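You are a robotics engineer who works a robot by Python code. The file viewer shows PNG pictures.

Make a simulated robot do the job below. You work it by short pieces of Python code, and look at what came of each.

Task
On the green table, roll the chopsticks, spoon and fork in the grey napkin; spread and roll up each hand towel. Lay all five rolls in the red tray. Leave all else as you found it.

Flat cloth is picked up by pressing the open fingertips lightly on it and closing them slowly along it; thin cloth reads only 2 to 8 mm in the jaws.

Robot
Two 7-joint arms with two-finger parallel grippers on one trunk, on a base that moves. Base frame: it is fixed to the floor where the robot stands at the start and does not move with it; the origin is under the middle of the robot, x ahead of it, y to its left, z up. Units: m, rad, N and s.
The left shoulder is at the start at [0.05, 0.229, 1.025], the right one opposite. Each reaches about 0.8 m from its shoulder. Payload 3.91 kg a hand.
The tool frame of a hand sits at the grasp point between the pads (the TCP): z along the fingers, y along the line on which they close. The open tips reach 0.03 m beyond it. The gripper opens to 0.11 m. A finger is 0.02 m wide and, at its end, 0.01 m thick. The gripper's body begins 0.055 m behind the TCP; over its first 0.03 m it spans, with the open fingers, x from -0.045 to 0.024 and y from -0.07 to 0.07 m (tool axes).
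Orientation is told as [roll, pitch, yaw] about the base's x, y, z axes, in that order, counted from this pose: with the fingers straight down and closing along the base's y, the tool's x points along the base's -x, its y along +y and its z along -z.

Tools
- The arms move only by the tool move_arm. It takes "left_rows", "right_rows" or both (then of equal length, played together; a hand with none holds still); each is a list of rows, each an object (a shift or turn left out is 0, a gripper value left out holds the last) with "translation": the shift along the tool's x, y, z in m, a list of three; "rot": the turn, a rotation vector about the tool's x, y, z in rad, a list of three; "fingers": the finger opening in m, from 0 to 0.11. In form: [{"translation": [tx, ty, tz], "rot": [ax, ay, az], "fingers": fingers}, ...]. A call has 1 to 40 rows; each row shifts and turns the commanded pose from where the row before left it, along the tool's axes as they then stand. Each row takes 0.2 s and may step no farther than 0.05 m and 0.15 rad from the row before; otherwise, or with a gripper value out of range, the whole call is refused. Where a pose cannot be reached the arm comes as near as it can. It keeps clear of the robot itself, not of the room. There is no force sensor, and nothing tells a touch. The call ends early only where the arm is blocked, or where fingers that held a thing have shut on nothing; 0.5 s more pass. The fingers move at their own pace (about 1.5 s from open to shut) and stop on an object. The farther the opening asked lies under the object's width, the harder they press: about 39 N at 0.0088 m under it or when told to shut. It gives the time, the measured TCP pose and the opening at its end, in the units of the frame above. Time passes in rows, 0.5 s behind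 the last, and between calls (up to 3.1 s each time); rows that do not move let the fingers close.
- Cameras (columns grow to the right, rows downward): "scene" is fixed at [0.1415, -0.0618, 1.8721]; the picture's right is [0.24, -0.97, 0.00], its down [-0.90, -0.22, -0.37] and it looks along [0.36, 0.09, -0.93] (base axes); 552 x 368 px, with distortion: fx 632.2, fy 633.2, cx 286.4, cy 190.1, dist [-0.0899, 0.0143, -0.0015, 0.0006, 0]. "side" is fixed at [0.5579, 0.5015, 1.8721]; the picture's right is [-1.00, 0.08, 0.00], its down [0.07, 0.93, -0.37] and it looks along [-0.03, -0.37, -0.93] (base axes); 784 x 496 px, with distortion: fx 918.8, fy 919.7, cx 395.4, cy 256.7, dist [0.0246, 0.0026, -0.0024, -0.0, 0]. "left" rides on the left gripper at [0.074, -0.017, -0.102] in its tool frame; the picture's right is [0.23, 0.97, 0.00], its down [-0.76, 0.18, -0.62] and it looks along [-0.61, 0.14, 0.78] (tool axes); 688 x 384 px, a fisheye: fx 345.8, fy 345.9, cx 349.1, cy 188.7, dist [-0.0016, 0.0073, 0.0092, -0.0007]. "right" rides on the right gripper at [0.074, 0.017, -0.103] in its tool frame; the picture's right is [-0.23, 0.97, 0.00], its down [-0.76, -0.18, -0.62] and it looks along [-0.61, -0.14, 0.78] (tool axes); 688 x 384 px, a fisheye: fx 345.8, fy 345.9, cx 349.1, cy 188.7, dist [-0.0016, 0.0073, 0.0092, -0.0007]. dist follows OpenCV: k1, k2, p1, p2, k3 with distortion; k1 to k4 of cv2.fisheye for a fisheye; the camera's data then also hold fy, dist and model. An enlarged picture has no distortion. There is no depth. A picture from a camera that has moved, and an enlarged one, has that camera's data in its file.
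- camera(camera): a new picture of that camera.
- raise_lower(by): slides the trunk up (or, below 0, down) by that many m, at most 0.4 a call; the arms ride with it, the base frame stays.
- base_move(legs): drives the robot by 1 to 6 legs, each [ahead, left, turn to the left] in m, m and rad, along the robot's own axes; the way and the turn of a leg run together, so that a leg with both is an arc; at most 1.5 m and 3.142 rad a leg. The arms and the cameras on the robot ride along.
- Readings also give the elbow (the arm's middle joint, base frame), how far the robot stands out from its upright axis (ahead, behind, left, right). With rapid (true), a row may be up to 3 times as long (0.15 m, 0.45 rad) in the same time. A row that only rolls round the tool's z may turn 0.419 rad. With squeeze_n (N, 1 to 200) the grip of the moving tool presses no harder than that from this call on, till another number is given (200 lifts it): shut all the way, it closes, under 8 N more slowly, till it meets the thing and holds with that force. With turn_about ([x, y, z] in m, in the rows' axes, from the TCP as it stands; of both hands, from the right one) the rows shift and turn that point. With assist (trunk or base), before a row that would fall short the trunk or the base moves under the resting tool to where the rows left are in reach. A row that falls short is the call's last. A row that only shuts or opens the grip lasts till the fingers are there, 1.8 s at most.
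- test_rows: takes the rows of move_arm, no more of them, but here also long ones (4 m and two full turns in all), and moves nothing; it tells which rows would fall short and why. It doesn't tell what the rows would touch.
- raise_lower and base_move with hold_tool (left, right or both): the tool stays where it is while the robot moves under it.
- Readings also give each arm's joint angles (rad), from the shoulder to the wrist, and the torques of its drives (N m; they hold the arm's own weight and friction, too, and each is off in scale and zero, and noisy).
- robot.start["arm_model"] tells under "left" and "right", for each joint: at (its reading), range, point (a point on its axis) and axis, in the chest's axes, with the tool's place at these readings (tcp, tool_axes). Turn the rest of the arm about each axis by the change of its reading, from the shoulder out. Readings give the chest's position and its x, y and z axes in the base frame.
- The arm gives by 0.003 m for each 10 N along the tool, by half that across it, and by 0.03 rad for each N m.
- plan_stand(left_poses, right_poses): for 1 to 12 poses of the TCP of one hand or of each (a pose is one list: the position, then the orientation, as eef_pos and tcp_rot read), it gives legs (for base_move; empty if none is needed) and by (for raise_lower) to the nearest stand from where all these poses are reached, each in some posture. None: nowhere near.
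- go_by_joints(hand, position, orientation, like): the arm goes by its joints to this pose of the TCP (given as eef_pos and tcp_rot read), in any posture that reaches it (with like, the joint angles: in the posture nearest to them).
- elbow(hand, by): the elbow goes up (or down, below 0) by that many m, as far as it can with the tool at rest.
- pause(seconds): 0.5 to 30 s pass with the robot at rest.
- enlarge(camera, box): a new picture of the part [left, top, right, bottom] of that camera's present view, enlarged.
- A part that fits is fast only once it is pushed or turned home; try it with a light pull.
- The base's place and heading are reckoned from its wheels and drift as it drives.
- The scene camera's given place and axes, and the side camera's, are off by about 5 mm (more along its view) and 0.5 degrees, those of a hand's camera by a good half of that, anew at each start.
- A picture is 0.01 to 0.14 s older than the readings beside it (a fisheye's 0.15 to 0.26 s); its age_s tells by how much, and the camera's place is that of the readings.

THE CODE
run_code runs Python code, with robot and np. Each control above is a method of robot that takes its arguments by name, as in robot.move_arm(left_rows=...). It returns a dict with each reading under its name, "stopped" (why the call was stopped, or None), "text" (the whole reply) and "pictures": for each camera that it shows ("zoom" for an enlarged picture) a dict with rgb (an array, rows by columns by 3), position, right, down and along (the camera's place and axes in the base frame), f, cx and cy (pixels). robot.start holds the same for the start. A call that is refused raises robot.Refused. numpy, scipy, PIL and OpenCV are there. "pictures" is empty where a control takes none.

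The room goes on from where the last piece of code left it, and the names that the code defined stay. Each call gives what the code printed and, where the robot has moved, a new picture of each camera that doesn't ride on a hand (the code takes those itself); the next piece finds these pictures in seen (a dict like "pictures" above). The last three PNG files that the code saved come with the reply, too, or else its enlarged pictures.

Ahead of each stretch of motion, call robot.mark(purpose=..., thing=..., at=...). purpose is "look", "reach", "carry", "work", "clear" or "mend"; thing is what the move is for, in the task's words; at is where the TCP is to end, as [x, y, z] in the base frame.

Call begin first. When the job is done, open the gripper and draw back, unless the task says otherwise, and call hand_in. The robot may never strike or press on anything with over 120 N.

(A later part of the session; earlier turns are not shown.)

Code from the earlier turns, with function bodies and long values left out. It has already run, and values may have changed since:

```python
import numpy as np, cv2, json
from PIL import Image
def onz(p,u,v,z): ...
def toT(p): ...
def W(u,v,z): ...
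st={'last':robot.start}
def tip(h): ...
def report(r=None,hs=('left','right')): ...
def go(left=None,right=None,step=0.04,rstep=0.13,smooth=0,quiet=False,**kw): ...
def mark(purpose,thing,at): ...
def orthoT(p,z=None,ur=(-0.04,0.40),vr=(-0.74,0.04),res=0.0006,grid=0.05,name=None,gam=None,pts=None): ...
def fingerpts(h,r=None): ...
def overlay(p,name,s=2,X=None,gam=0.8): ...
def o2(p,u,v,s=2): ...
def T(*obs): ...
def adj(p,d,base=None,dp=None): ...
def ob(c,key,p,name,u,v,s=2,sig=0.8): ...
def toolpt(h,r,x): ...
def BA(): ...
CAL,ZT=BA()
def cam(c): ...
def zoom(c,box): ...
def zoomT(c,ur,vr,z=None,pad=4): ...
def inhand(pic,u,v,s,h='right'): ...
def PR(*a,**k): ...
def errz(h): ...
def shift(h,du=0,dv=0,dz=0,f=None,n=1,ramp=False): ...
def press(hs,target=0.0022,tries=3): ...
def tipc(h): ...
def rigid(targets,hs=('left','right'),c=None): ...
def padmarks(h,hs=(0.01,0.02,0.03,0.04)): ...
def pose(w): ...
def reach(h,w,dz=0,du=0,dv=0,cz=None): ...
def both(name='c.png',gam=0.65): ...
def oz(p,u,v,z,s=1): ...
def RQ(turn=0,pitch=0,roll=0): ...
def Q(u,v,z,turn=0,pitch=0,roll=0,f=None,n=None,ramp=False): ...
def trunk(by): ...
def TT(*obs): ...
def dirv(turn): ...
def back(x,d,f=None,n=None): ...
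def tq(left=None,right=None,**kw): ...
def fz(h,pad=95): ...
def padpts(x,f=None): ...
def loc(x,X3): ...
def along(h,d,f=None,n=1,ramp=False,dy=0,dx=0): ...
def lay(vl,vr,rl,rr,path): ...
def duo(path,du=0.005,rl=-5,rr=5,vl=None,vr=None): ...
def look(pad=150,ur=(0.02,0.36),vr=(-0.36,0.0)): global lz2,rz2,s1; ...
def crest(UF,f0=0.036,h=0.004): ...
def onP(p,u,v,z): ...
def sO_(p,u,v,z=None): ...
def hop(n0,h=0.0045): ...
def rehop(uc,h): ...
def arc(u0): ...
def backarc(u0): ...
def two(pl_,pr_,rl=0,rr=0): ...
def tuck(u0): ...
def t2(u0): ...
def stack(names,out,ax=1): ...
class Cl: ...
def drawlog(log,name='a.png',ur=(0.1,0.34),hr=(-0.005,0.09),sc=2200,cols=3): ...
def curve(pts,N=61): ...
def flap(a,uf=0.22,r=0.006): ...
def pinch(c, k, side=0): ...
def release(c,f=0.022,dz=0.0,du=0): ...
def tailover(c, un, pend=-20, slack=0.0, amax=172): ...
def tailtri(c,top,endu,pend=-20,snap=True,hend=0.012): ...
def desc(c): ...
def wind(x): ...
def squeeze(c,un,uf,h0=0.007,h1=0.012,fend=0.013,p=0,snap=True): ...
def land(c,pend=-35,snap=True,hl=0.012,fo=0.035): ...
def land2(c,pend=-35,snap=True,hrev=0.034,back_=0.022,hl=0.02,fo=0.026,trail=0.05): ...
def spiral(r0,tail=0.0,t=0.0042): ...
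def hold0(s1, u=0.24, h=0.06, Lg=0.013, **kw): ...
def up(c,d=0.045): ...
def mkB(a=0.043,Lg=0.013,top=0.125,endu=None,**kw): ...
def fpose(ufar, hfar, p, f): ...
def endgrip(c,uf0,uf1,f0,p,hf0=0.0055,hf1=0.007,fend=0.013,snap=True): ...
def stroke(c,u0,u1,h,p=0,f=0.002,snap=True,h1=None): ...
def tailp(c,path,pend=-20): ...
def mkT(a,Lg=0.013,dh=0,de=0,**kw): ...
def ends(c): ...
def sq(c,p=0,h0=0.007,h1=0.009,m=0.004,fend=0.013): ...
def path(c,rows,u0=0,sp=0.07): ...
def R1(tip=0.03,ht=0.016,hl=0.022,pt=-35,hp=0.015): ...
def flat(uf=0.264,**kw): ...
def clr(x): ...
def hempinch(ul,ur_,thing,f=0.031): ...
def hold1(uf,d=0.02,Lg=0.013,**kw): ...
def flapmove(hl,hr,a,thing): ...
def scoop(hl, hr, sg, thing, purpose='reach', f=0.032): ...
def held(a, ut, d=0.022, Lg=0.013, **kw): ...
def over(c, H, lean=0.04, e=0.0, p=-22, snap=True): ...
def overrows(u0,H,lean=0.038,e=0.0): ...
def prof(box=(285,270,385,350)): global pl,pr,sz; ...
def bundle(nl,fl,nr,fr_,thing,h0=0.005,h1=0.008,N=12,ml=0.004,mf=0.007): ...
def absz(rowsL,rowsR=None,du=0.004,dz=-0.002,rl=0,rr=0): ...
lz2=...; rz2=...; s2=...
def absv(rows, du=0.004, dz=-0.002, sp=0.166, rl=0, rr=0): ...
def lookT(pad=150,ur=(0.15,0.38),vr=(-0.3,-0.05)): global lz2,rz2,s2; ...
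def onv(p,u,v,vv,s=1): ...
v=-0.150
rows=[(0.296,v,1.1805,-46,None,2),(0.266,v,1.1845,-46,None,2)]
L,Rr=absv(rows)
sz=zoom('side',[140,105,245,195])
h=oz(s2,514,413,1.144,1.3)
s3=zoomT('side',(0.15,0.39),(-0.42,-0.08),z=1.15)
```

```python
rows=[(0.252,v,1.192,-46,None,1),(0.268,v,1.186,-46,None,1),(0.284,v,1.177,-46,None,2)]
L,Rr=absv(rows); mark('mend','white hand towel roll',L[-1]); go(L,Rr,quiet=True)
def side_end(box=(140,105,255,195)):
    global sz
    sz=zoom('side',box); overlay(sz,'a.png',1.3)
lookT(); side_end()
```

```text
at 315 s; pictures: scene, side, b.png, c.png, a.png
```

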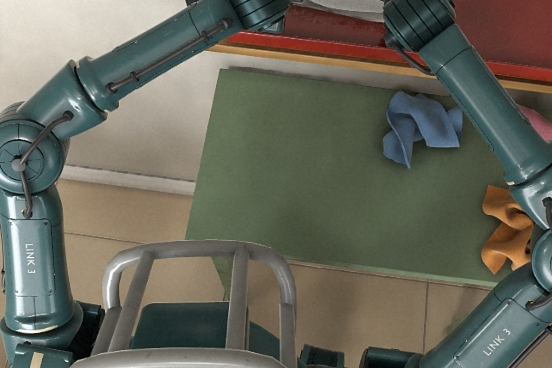

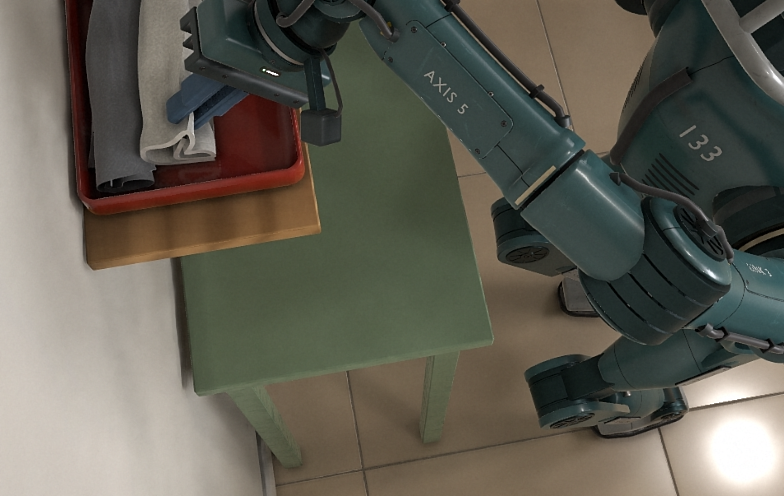

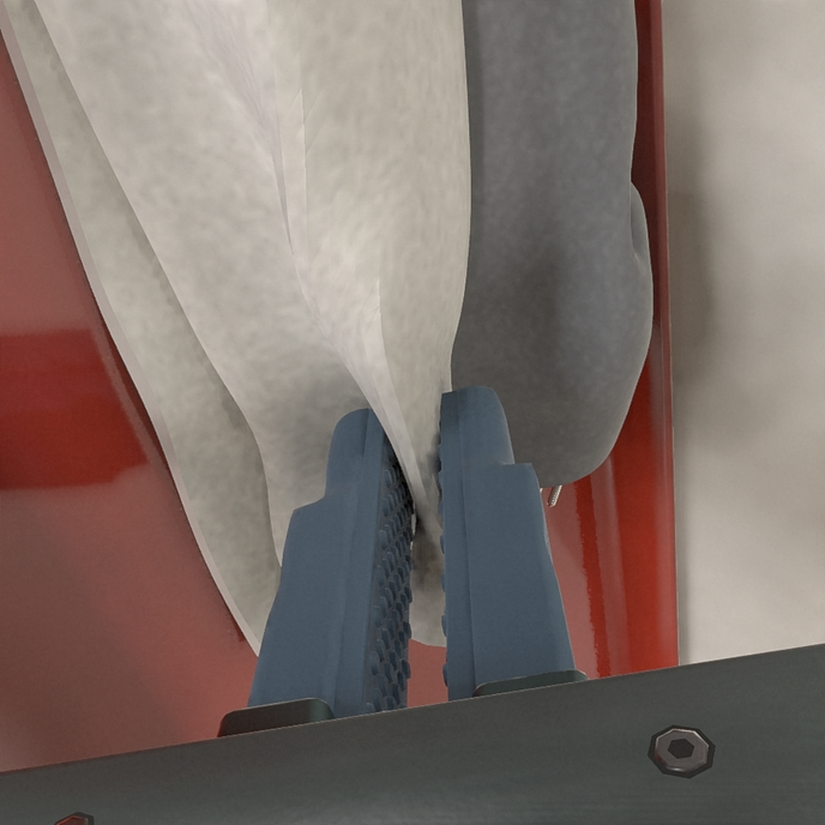

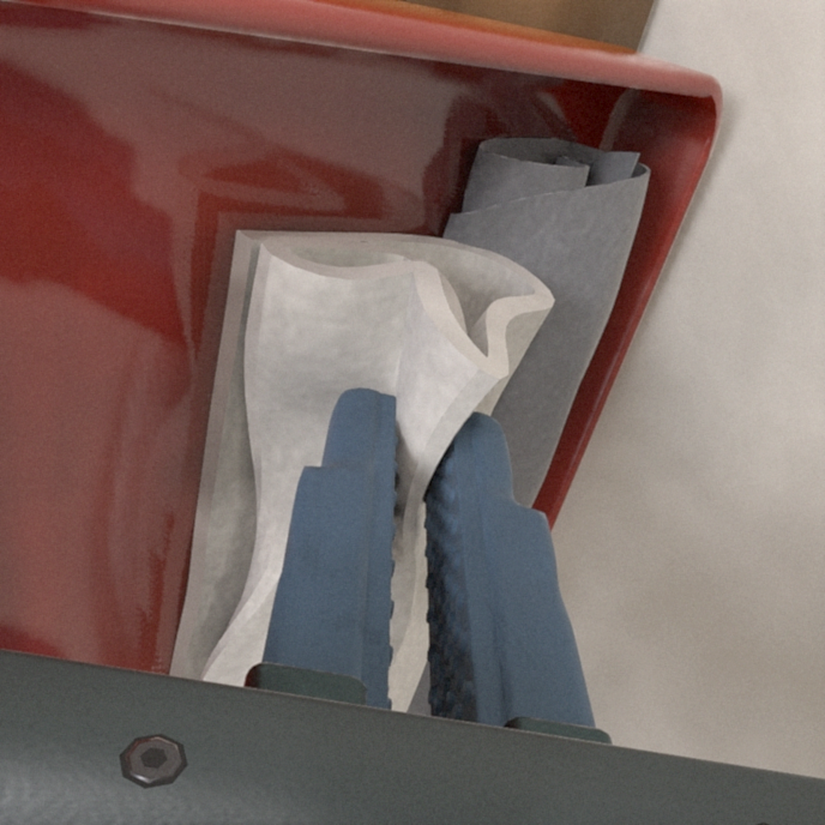

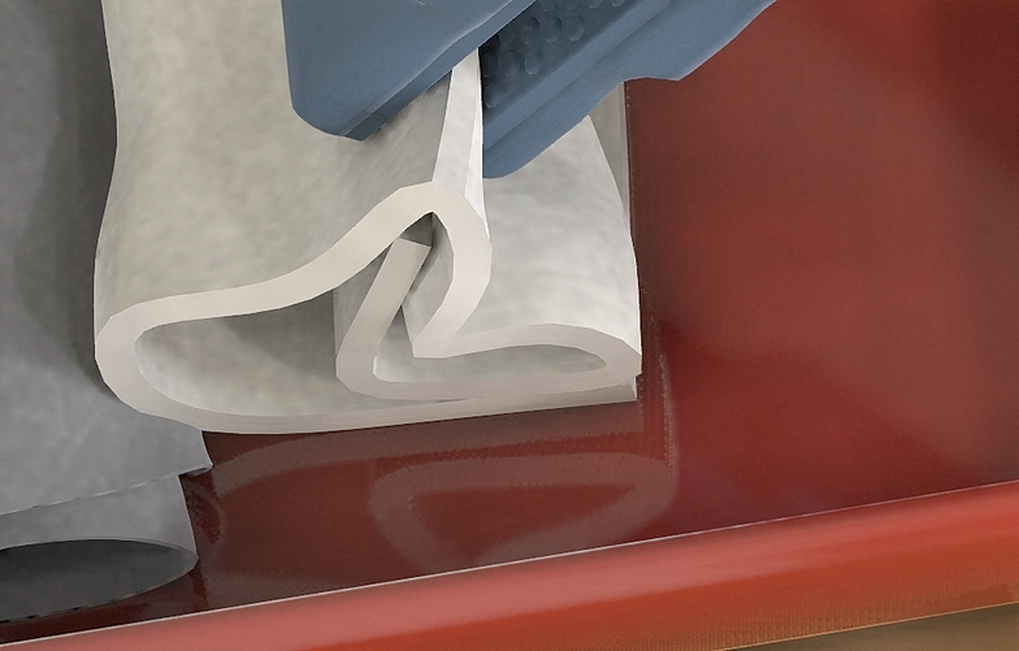

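```python
rows=[(0.272,v,1.205,-42,None,1),(0.235,v,1.238,-34,None,2),(0.18,v,1.243,-28,None,2),(0.168,v,1.226,-27,None,1),(0.20,v,1.213,-28,None,1),(0.238,v,1.197,-29,None,2),(0.272,v,1.186,-30,None,2)]
L,Rr=absv(rows); r=tq(L,Rr)
if 'every row' in r['text']:
    mark('mend','white hand towel roll',L[-1]); go(L,Rr,quiet=True); lookT(); side_end((140,95,265,195))
```

```text
11 every row is in reach
at 318 s; pictures: scene, side, b.png, c.png, a.png
```

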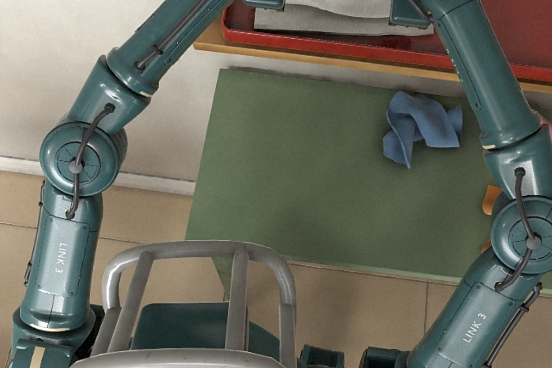

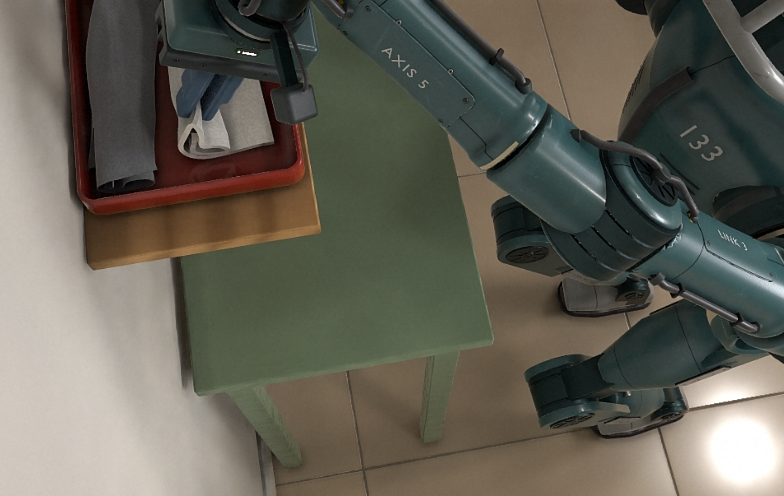

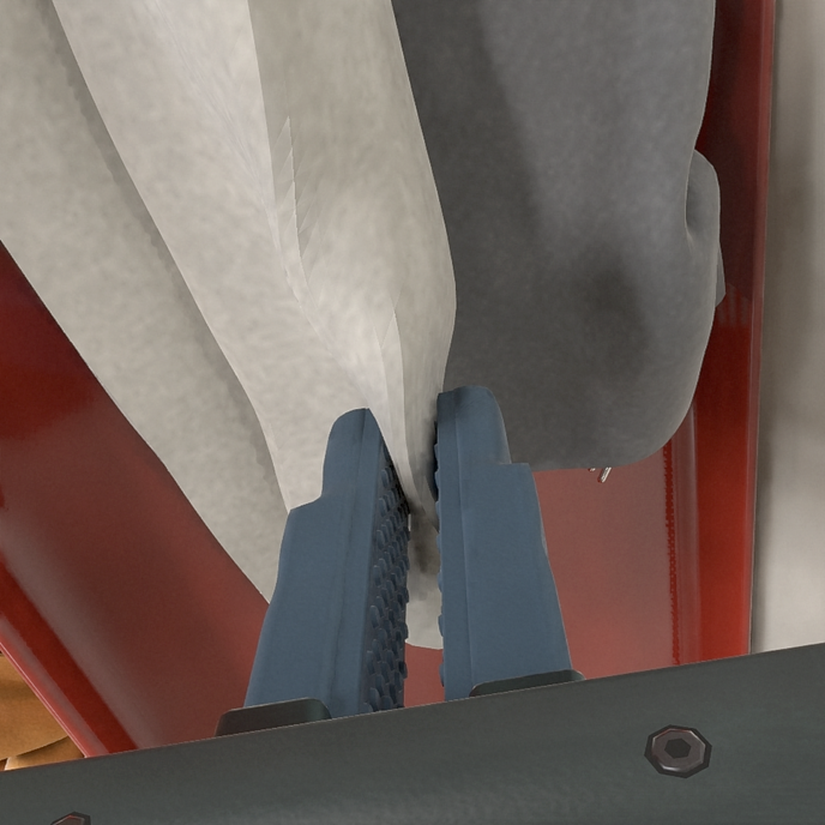

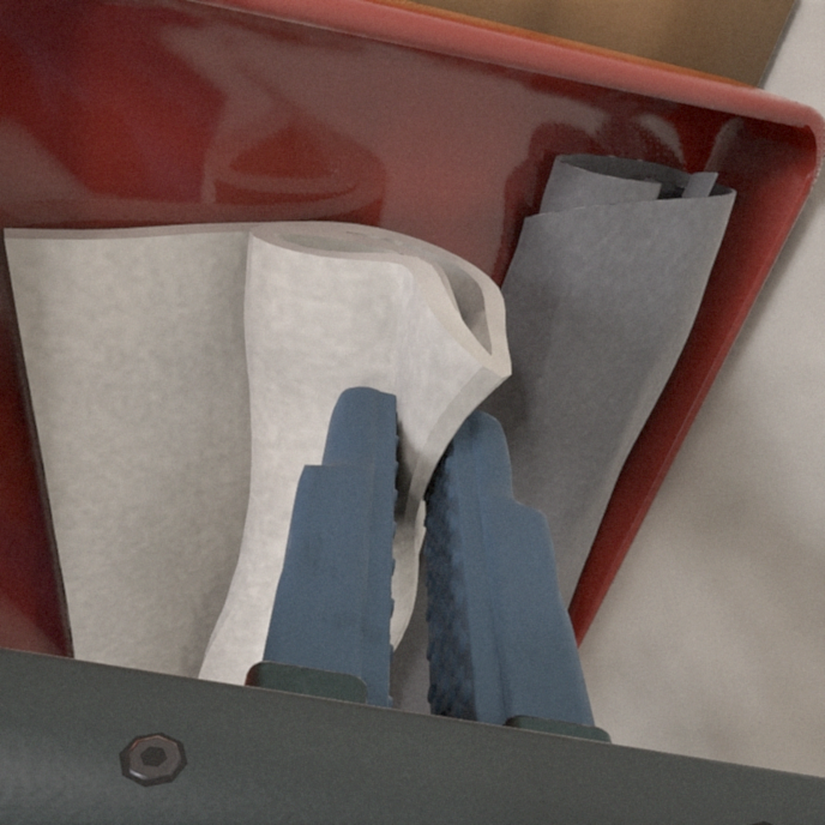

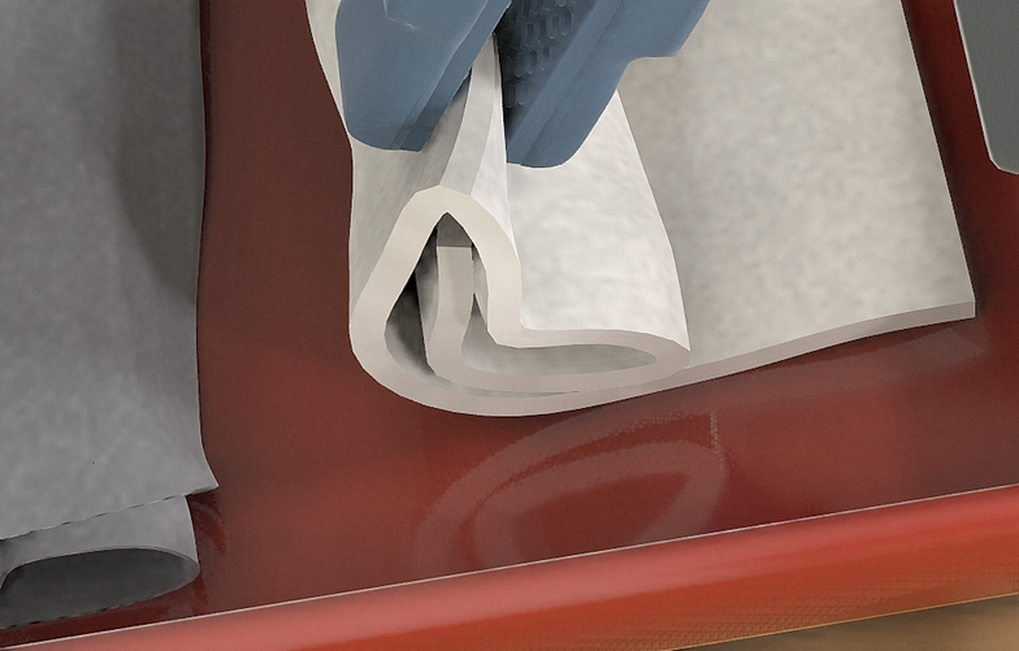

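```python
rows=[(0.284,v,1.189,-34,None,1),(0.298,v,1.192,-38,None,2),(0.280,v,1.188,-42,None,2)]
L,Rr=absv(rows); r=tq(L,Rr)
if 'every row' in r['text']:
    mark('mend','white hand towel roll',L[-1]); go(L,Rr,quiet=True); lookT(); side_end((140,95,265,195))
```

```text
5 every row is in reach
at 320 s; pictures: scene, side, b.png, c.png, a.png
```

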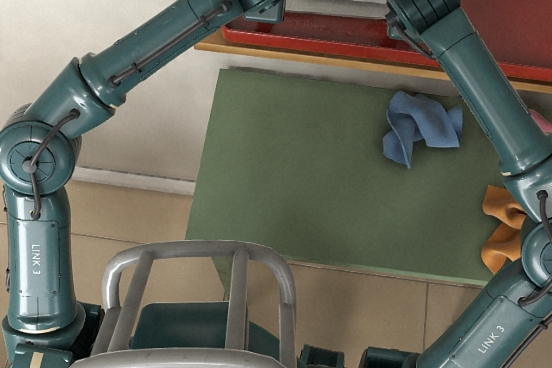

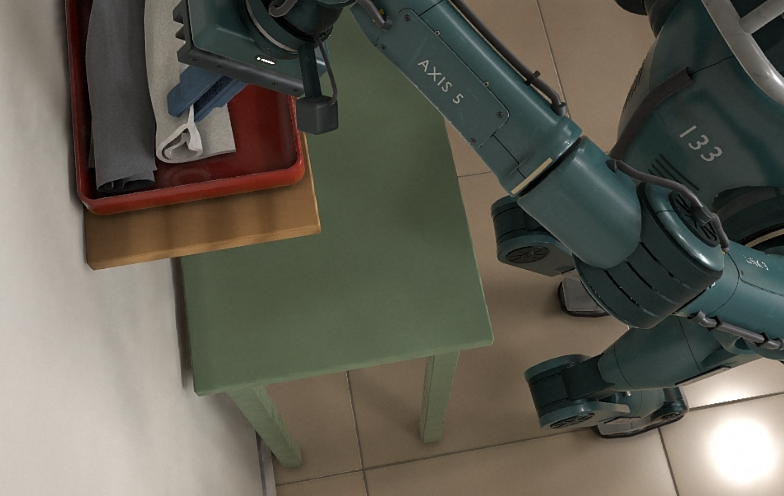

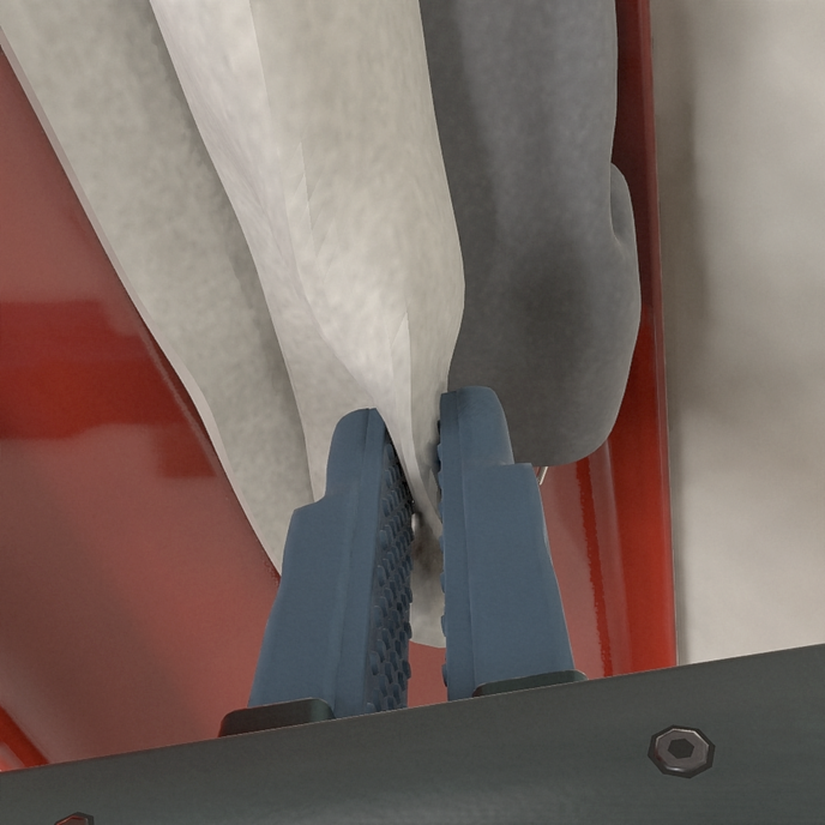

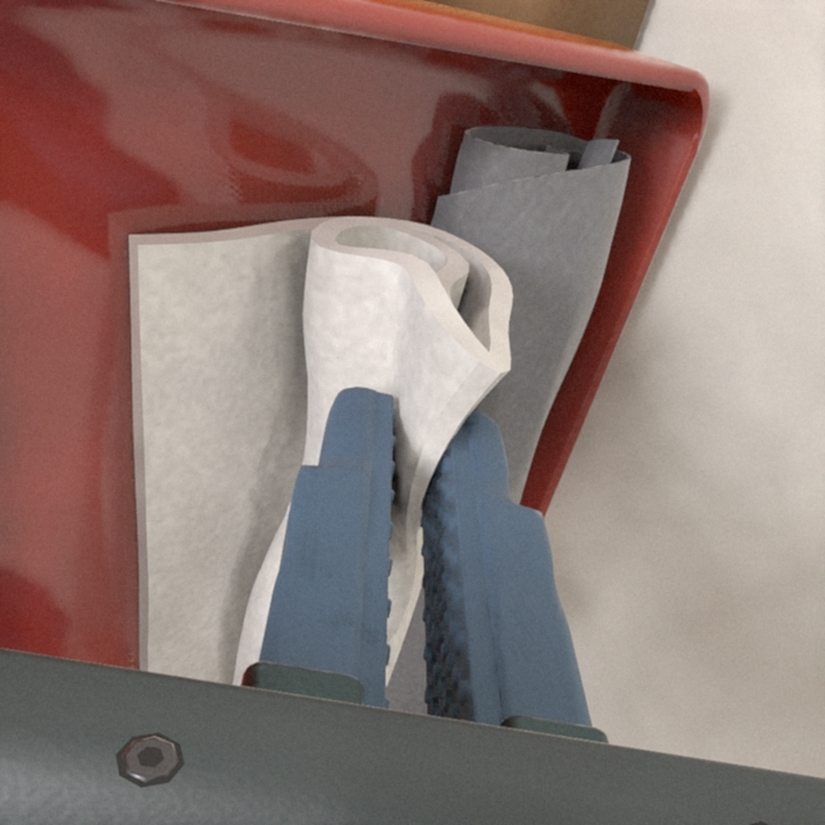

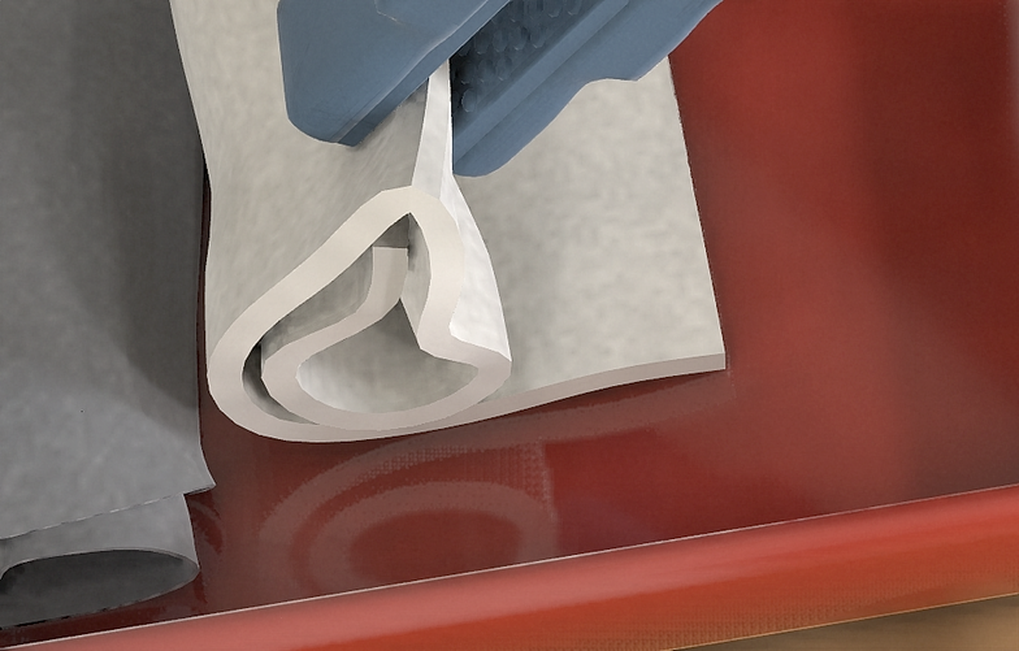

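```python
rows=[(0.260,v,1.182,-44,None,1),(0.244,v,1.172,-46,None,1),(0.234,v,1.163,-46,None,2)]
L,Rr=absv(rows); r=tq(L,Rr)
if 'every row' in r['text']:
    mark('work','white hand towel roll',L[-1]); go(L,Rr,quiet=True); side_end((140,95,265,195)); Image.open('a.png').save('d.png')
    rows=[(0.237,v,1.172,-46,0.028,3,True)]
    L,Rr=absv(rows); mark('clear','white hand towel roll',L[-1]); go(L,Rr,quiet=True); lookT(); side_end((140,95,265,195)); stack(['b.png','c.png'],'e.png'); Image.open('d.png').save('d.png'); Image.open('a.png').save('a.png'); Image.open('e.png').save('e.png')
```

```text
4 every row is in reach
at 322 s; pictures: scene, side, d.png, a.png, e.png
```

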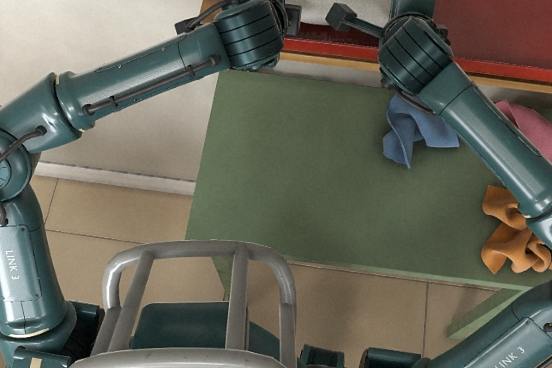

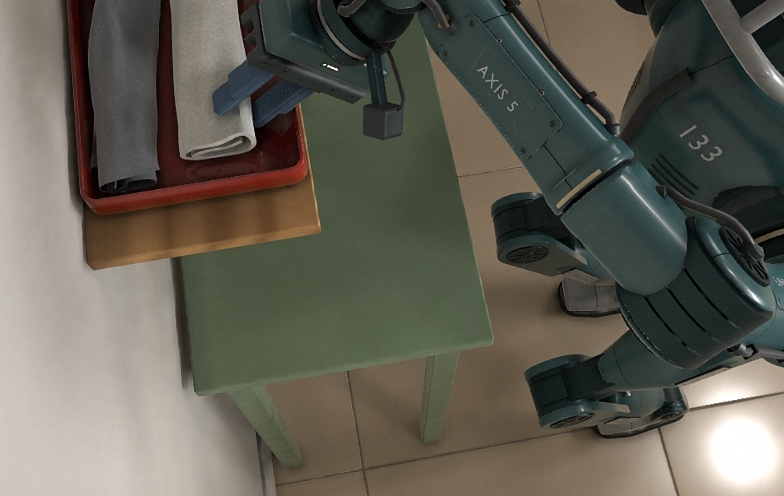

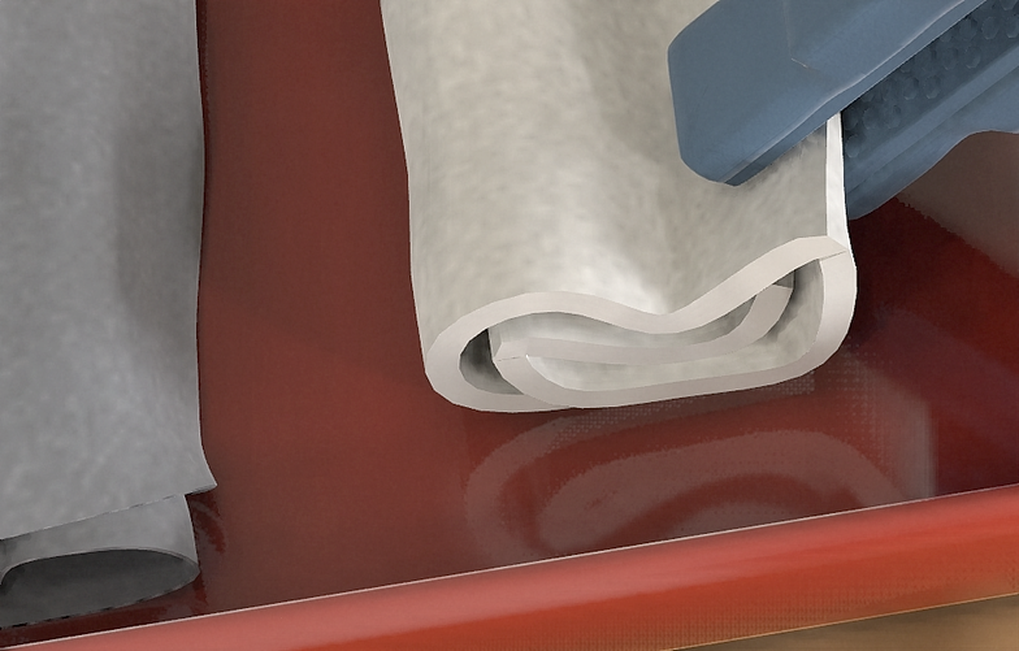

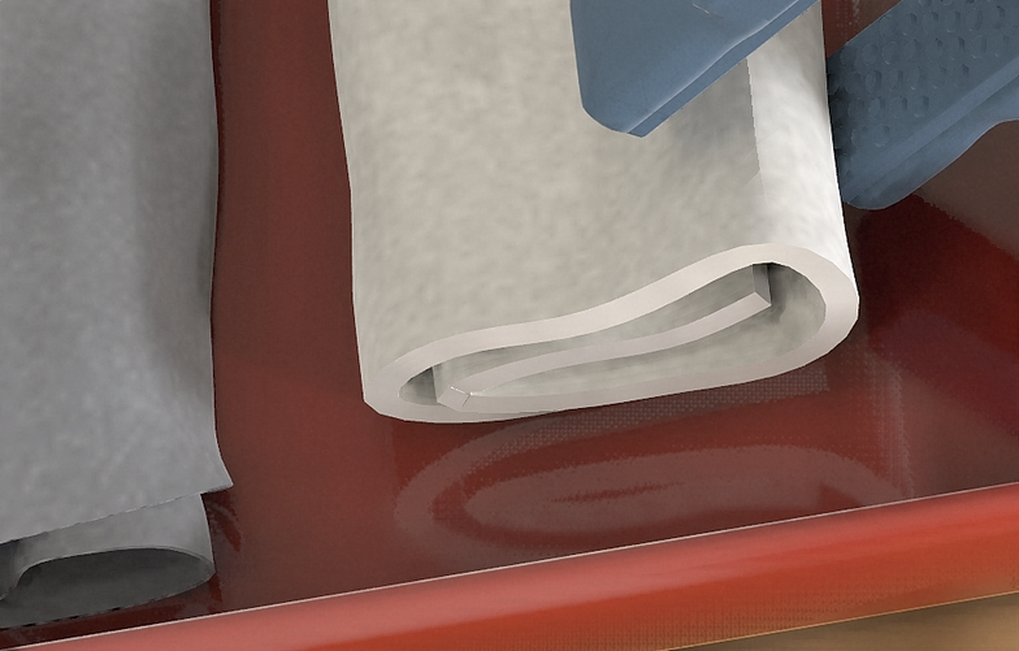

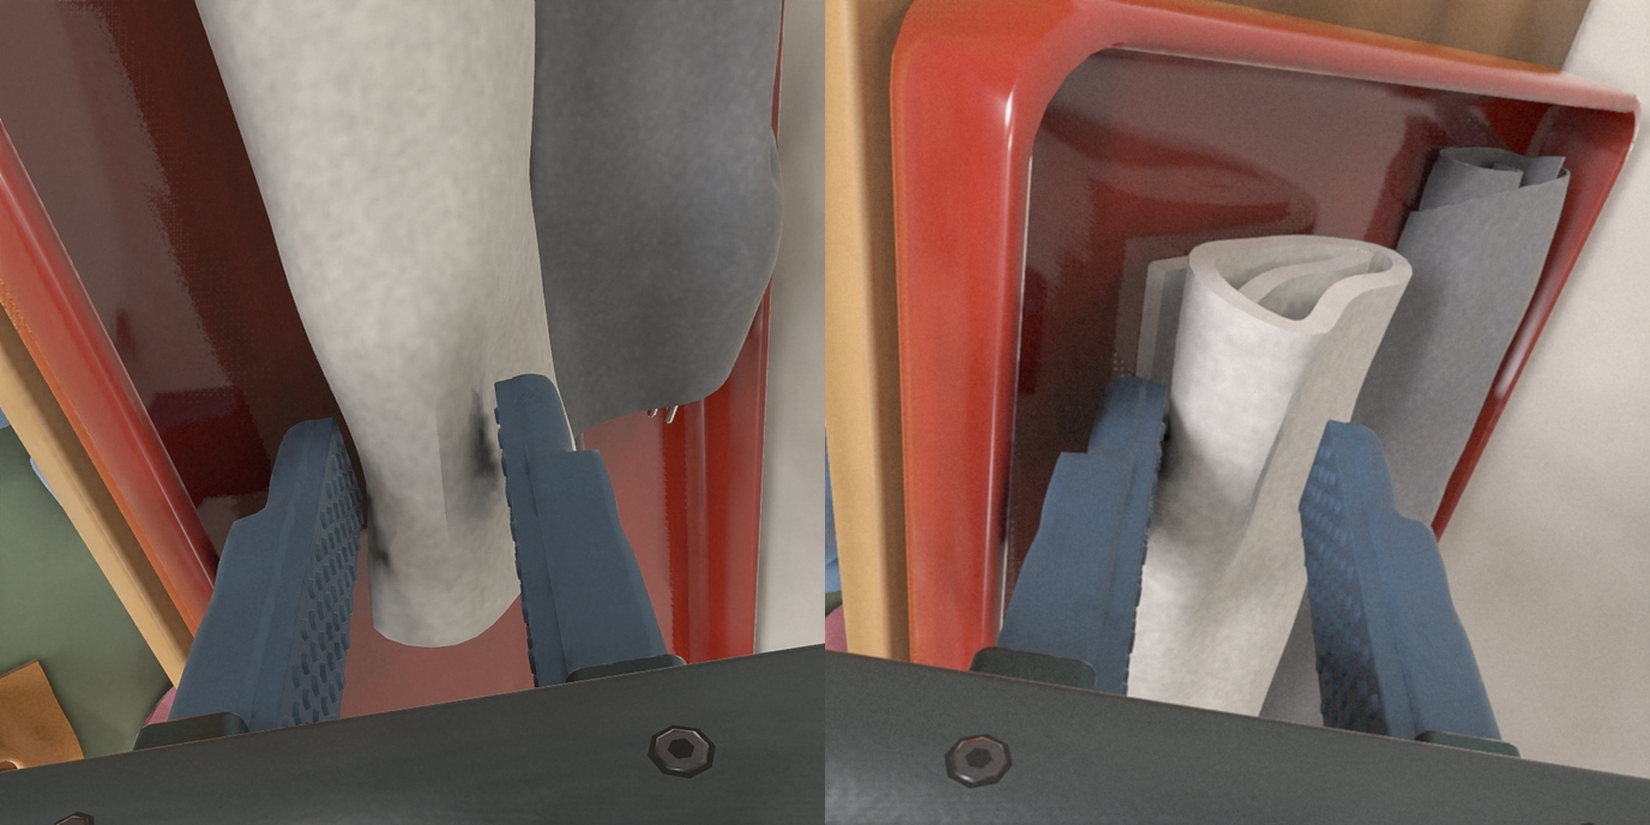

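```python
rows=[(0.222,v,1.192,-46,0.028,1),(0.222,v,1.212,-40,0.028,1),(0.232,v,1.222,-28,0.06,2)]
L,Rr=absv(rows); r=tq(L,Rr)
if 'every row' in r['text']:
    mark('clear','white hand towel roll',L[-1]); go(L,Rr,quiet=True)
    mark('reach','white hand towel roll',W(0.26,v,1.18))
    r=robot.raise_lower(by=0.18,hold_tool='both'); st['last']=r; print(r['stopped']); report(); lookT(190); side_end((140,95,275,195))
```

```text
4 every row is in reach
None
left tip [ 0.2318 -0.1484  1.2213] err mm [-0.2  1.6 -0.7] rot err [-0.003 -0.003  0.008] open 0.0595 q [2.28, 0.17, -1.89, 1.37, 1.85, -1.35, -0.43] tq [13.56, 2.55, 4.88, -4.2, -0.42, 0.07, -0.08] elb [-0.0247  0.1098  1.4032]
right tip [ 0.236  -0.3155  1.2202] err mm [-0.   0.5  0.2] rot err [-0.004 -0.001  0.005] open 0.0602 q [2.33, 0.6, -1.95, 1.61, -1.35, 1.34, -0.64] tq [11.91, -1.13, 5.34, -2.79, -0.31, -0.19, -0.23] elb [-0.0635 -0.5404  1.3829]
t 326.4 stopped None chest z 1.2052
at 326 s; pictures: scene, side, b.png, c.png, a.png
```

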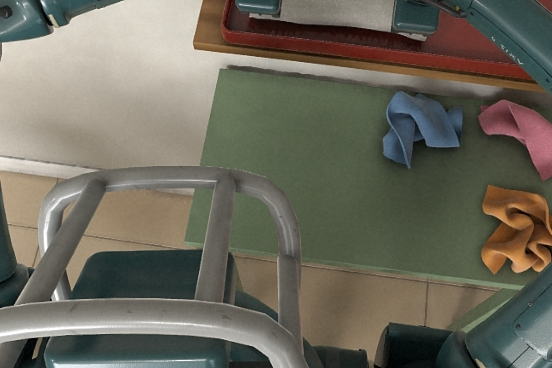

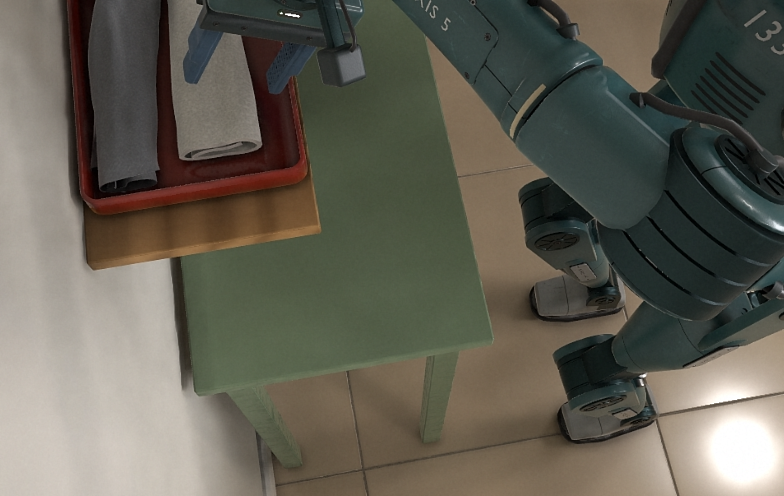

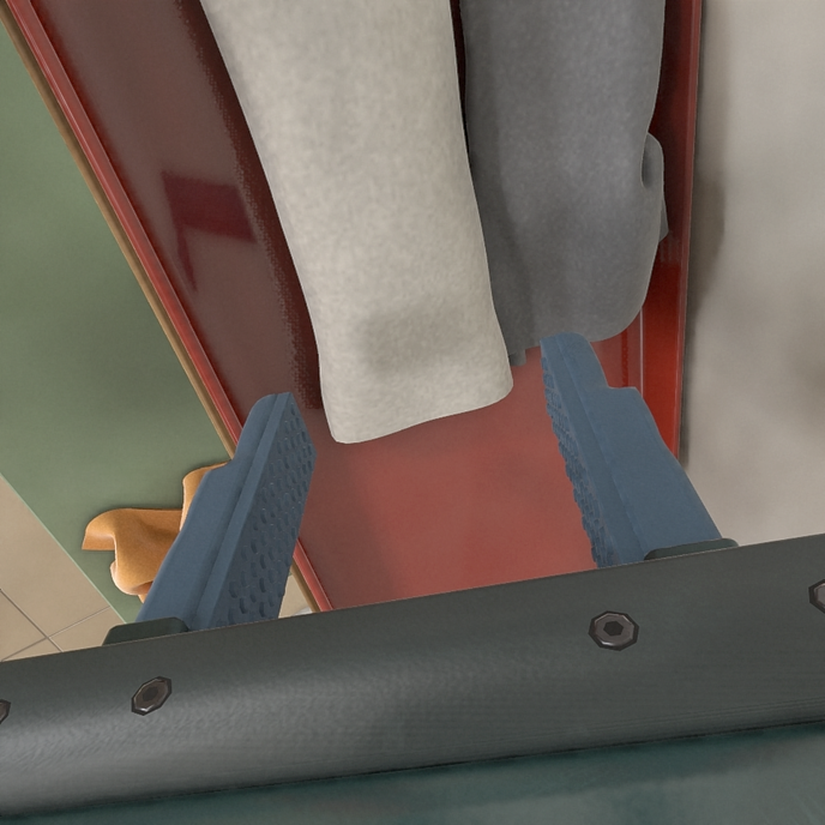

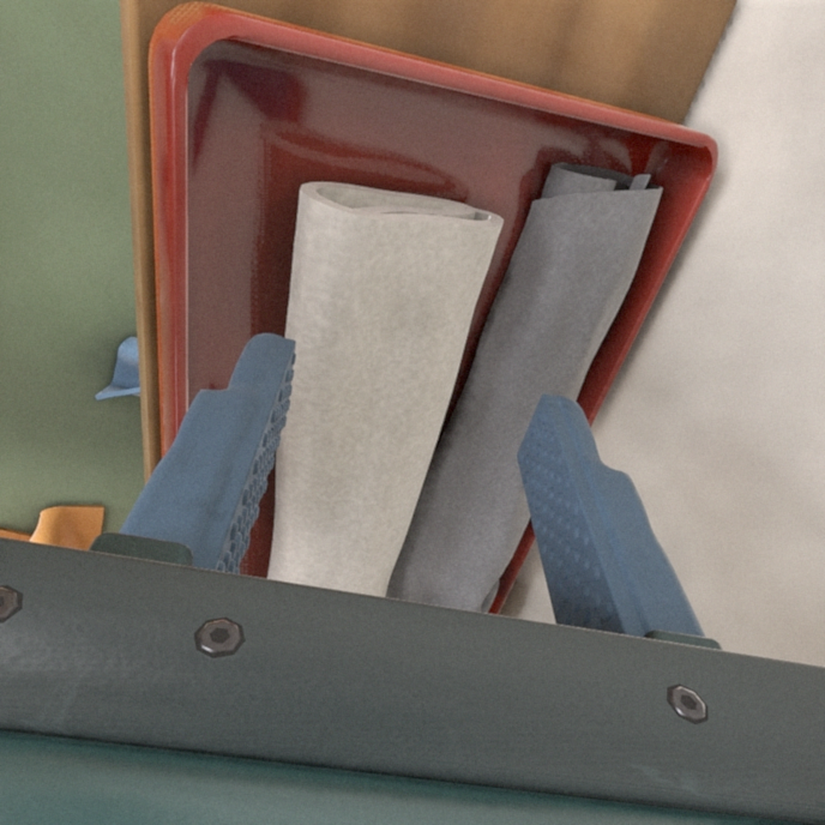

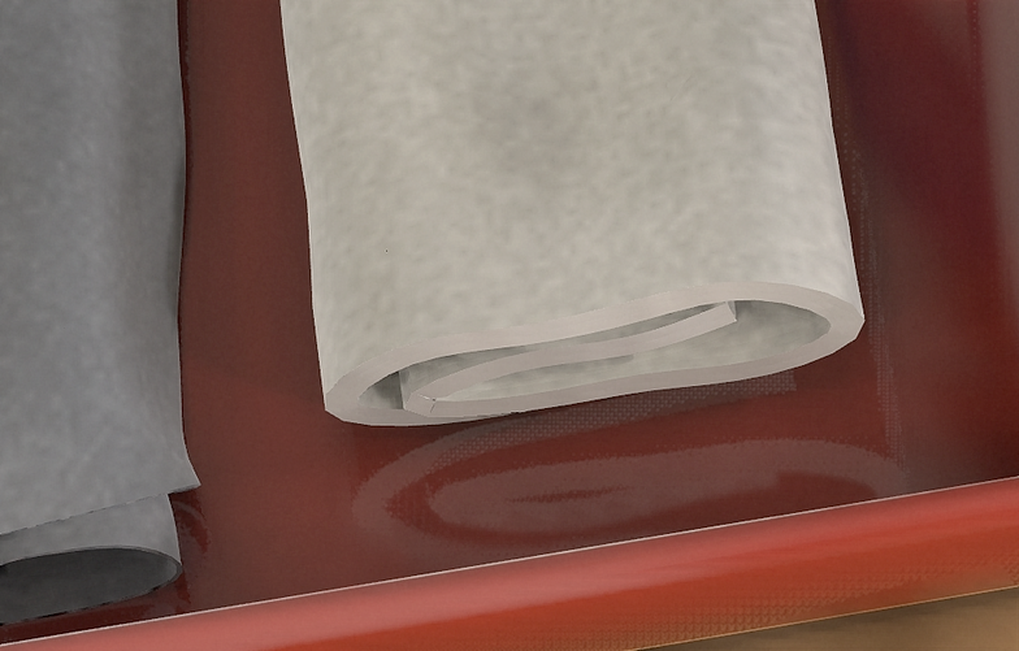

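```python
z=1.153
print('L front',[oz(lz2,*p,z,1.2).tolist() for p in ((300,190),(287,320),(272,540))]); print('L rear',[oz(lz2,*p,z-0.003,1.2).tolist() for p in ((502,220),(472,320),(420,500))])
print('L napkin',[oz(lz2,*p,z-0.003,1.2).tolist() for p in ((532,203),(490,320))],'rim',[oz(lz2,*p,1.168,1.2).tolist() for p in ((187,150),(188,380))])
print('R front',[oz(rz2,*p,z,1.2).tolist() for p in ((262,160),(302,300),(328,430))]); print('R rear',[oz(rz2,*p,z-0.003,1.2).tolist() for p in ((468,150),(492,290),(513,385))])
print('R rim',[oz(rz2,*p,1.168,1.2).tolist() for p in ((90,150),(240,420))])
p0=adj(robot.start['pictures']['side'],CAL['side']); p1=cam('side'); q0=adj(robot.start['pictures']['scene'],CAL['scene']); q1=cam('scene')
a=np.hstack([p0['rgb'][:280,40:340],p1['rgb'][:280,40:340]]); b=np.hstack([q0['rgb'][:110,190:490],q1['rgb'][:110,190:490]]); b2=np.hstack([q0['rgb'][:110,252:],q1['rgb'][:110,252:]])
Image.fromarray(np.vstack([a,b,b2])).resize((1500,1250),Image.LANCZOS).save('a.png')
```

```text
L front [[0.2233, -0.1211, 1.153], [0.2239, -0.161, 1.153], [0.2288, -0.2635, 1.153]]
L rear [[0.3004, -0.1236, 1.15], [0.3012, -0.1618, 1.15], [0.3044, -0.2572, 1.15]]
L napkin [[0.3113, -0.1167, 1.15], [0.3102, -0.1617, 1.15]] rim [[0.189, -0.1116, 1.168], [0.1897, -0.1729, 1.168]]
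R front [[0.2341, -0.2638, 1.153], [0.2313, -0.3042, 1.153], [0.2239, -0.3515, 1.153]]
R rear [[0.3021, -0.2802, 1.15], [0.3029, -0.3286, 1.15], [0.3059, -0.3717, 1.15]]
R rim [[0.1927, -0.2492, 1.168], [0.1964, -0.3264, 1.168]]
at 326 s; pictures: a.png
```

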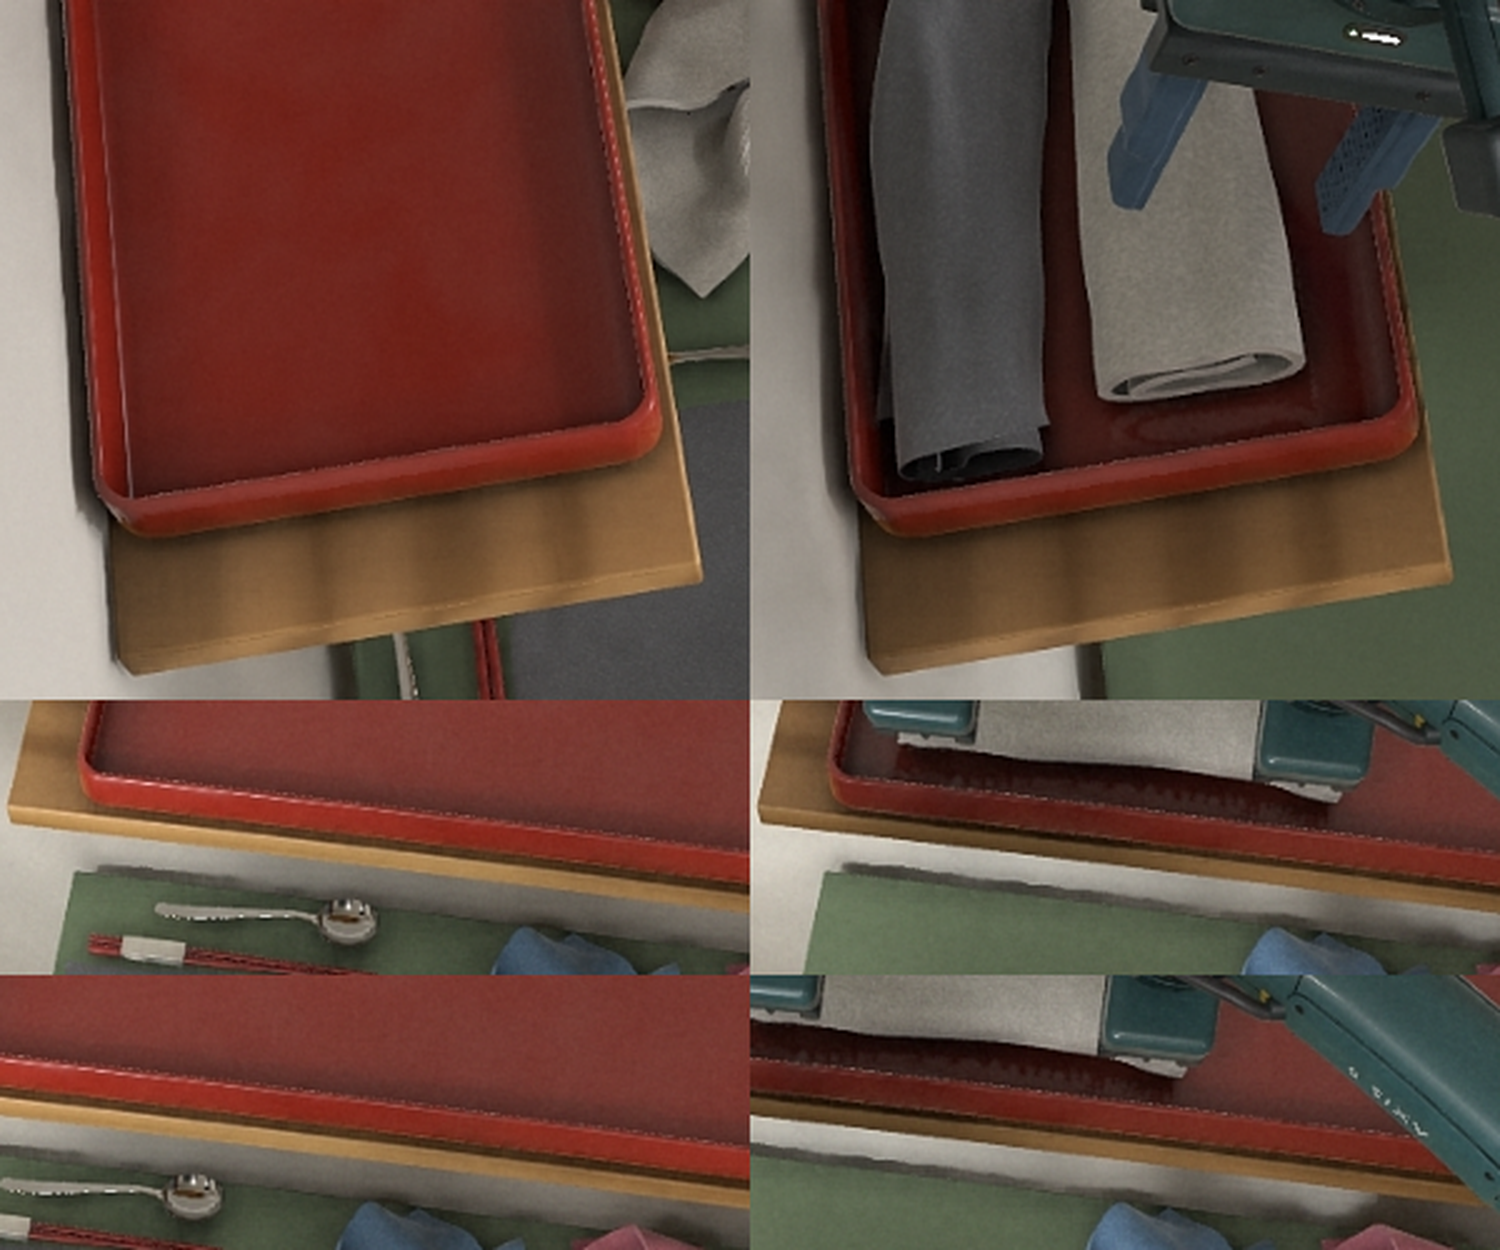

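```python
ZFL,ZFR=1.1435,1.1415
VL,VR=-0.155,-0.330
def twoz(pl_,pr_,zl,zr):
    L=[Q(p[0],VL,zl+p[1],0,p[2],0,f=p[3],n=p[4],ramp=len(p)>5 and p[5]) for p in pl_]
    Rr=[Q(p[0],VR,zr+p[1],0,p[2],0,f=p[3],n=p[4],ramp=len(p)>5 and p[5]) for p in pr_]
    return L,Rr
rw=lambda c,f:[(c-0.004,0.05,-12,f,2),(c,0.025,-5,f,1),(c,0.0095,-4,f,2),(c-0.004,0.011,-4,0.02,5,True)]
L,Rr=twoz(rw(0.255,0.071),rw(0.258,0.068),ZFL,ZFR); r=tq(L,Rr)
if 'every row' in r['text']:
    mark('mend','white hand towel',L[-1]); go(L,Rr,quiet=True,squeeze_n=200)
    L,Rr=twoz([(0.251,0.012,-4,0.0,1)],[(0.254,0.012,-4,0.0,1)],ZFL,ZFR); go(L,Rr,squeeze_n=9); lookT(170); side_end((140,95,275,195))
```

```text
10 every row is in reach
STOPPED t: 335.8
left_eef_pos: [0.6781, 0.0747, 1.1853]
left_tcp_rot: [0.073, 0.002, -1.475]
left_opening: 0.0209
left_joint angles: [2.028, -0.023, -1.871, 0.836, 2.058, -1.614, -0.761]
left_joint torques: [15.84, 1.62, 3.92, -3.31, -0.19, -0.08, 0.01]
left_elbow: [0.4291, 0.2558, 1.3371]
right_eef_pos: [0.6981, -0.1001, 1.1835]
right_tcp_rot: [0.073, -0.002, -1.47]
right_opening: 0.0207
right_joint angles: [2.098, 0.442, -1.951, 1.173, -1.131, 1.58, -0.923]
right_joint torques: [15.03, 0.09, 4.42, -1.93, -0.16, 0.03, -0.19]
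right_elbow: [0.4539, -0.292, 1.3442]
left joints allow a turn about the tool's z of: [2.269, -4.014]
right joints allow a turn about the tool's z of: [4.014, -2.094]
trunk travel left (down, up): [-0.425, 0.078]
robot x, y, heading: [0.1213, 0.0211, 0.097]
stands out: [0.62, 0.3, 0.3, 0.42]
chest position: [0.1194, 0.0225, 1.2049]
chest axes: [[0.9955, 0.095, 0.0], [-0.095
left tip [ 0.2508 -0.1535  1.1554] err mm [-0.3  1.4  0.9] rot err [ 0.002 -0.003  0.001] open 0.0209 q [2.03, -0.02, -1.87, 0.84, 2.06, -1.61, -0.76] tq [15.84, 1.62, 3.92, -3.31, -0.19, -0.08, 0.01] elb [0.018  0.0503 1.3371]
right tip [ 0.2542 -0.3295  1.1536] err mm [0.1 0.5 1.1] rot err [-0.002 -0.003  0.006] open 0.0207 q [2.1, 0.44, -1.95, 1.17, -1.13, 1.58, -0.92] tq [15.03, 0.09, 4.42, -1.93, -0.16, 0.03, -0.19] elb [-0.0093 -0.4974  1.3442]
t 335.8 stopped stopped in row 10 (left hand): the held thing left the tool; the commanded pose is now the measured one chest z 1.2049
left tip [ 0.2511 -0.1548  1.1558] err mm [0.  0.1 0.3] rot err [ 0.002 -0.003  0.001] open 0.0194 q [2.03, -0.03, -1.87, 0.83, 2.06, -1.62, -0.76] tq [16.0, 1.73, 4.06, -2.93, -0.13, 0.0, 0.01] elb [0.0178 0.0484 1.336 ]
right tip [ 0.2542 -0.3293  1.1537] err mm [0.1 0.7 0.2] rot err [-0.001 -0.005  0.003] open 0.0194 q [2.1, 0.44, -1.95, 1.18, -1.13, 1.58, -0.92] tq [15.04, 0.44, 4.84, -2.56, -0.1, -0.02, -0.23] elb [-0.0103 -0.4972  1.3439]
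t 336.6 stopped None chest z 1.2049
at 337 s; pictures: scene, side, b.png, c.png, a.png
```

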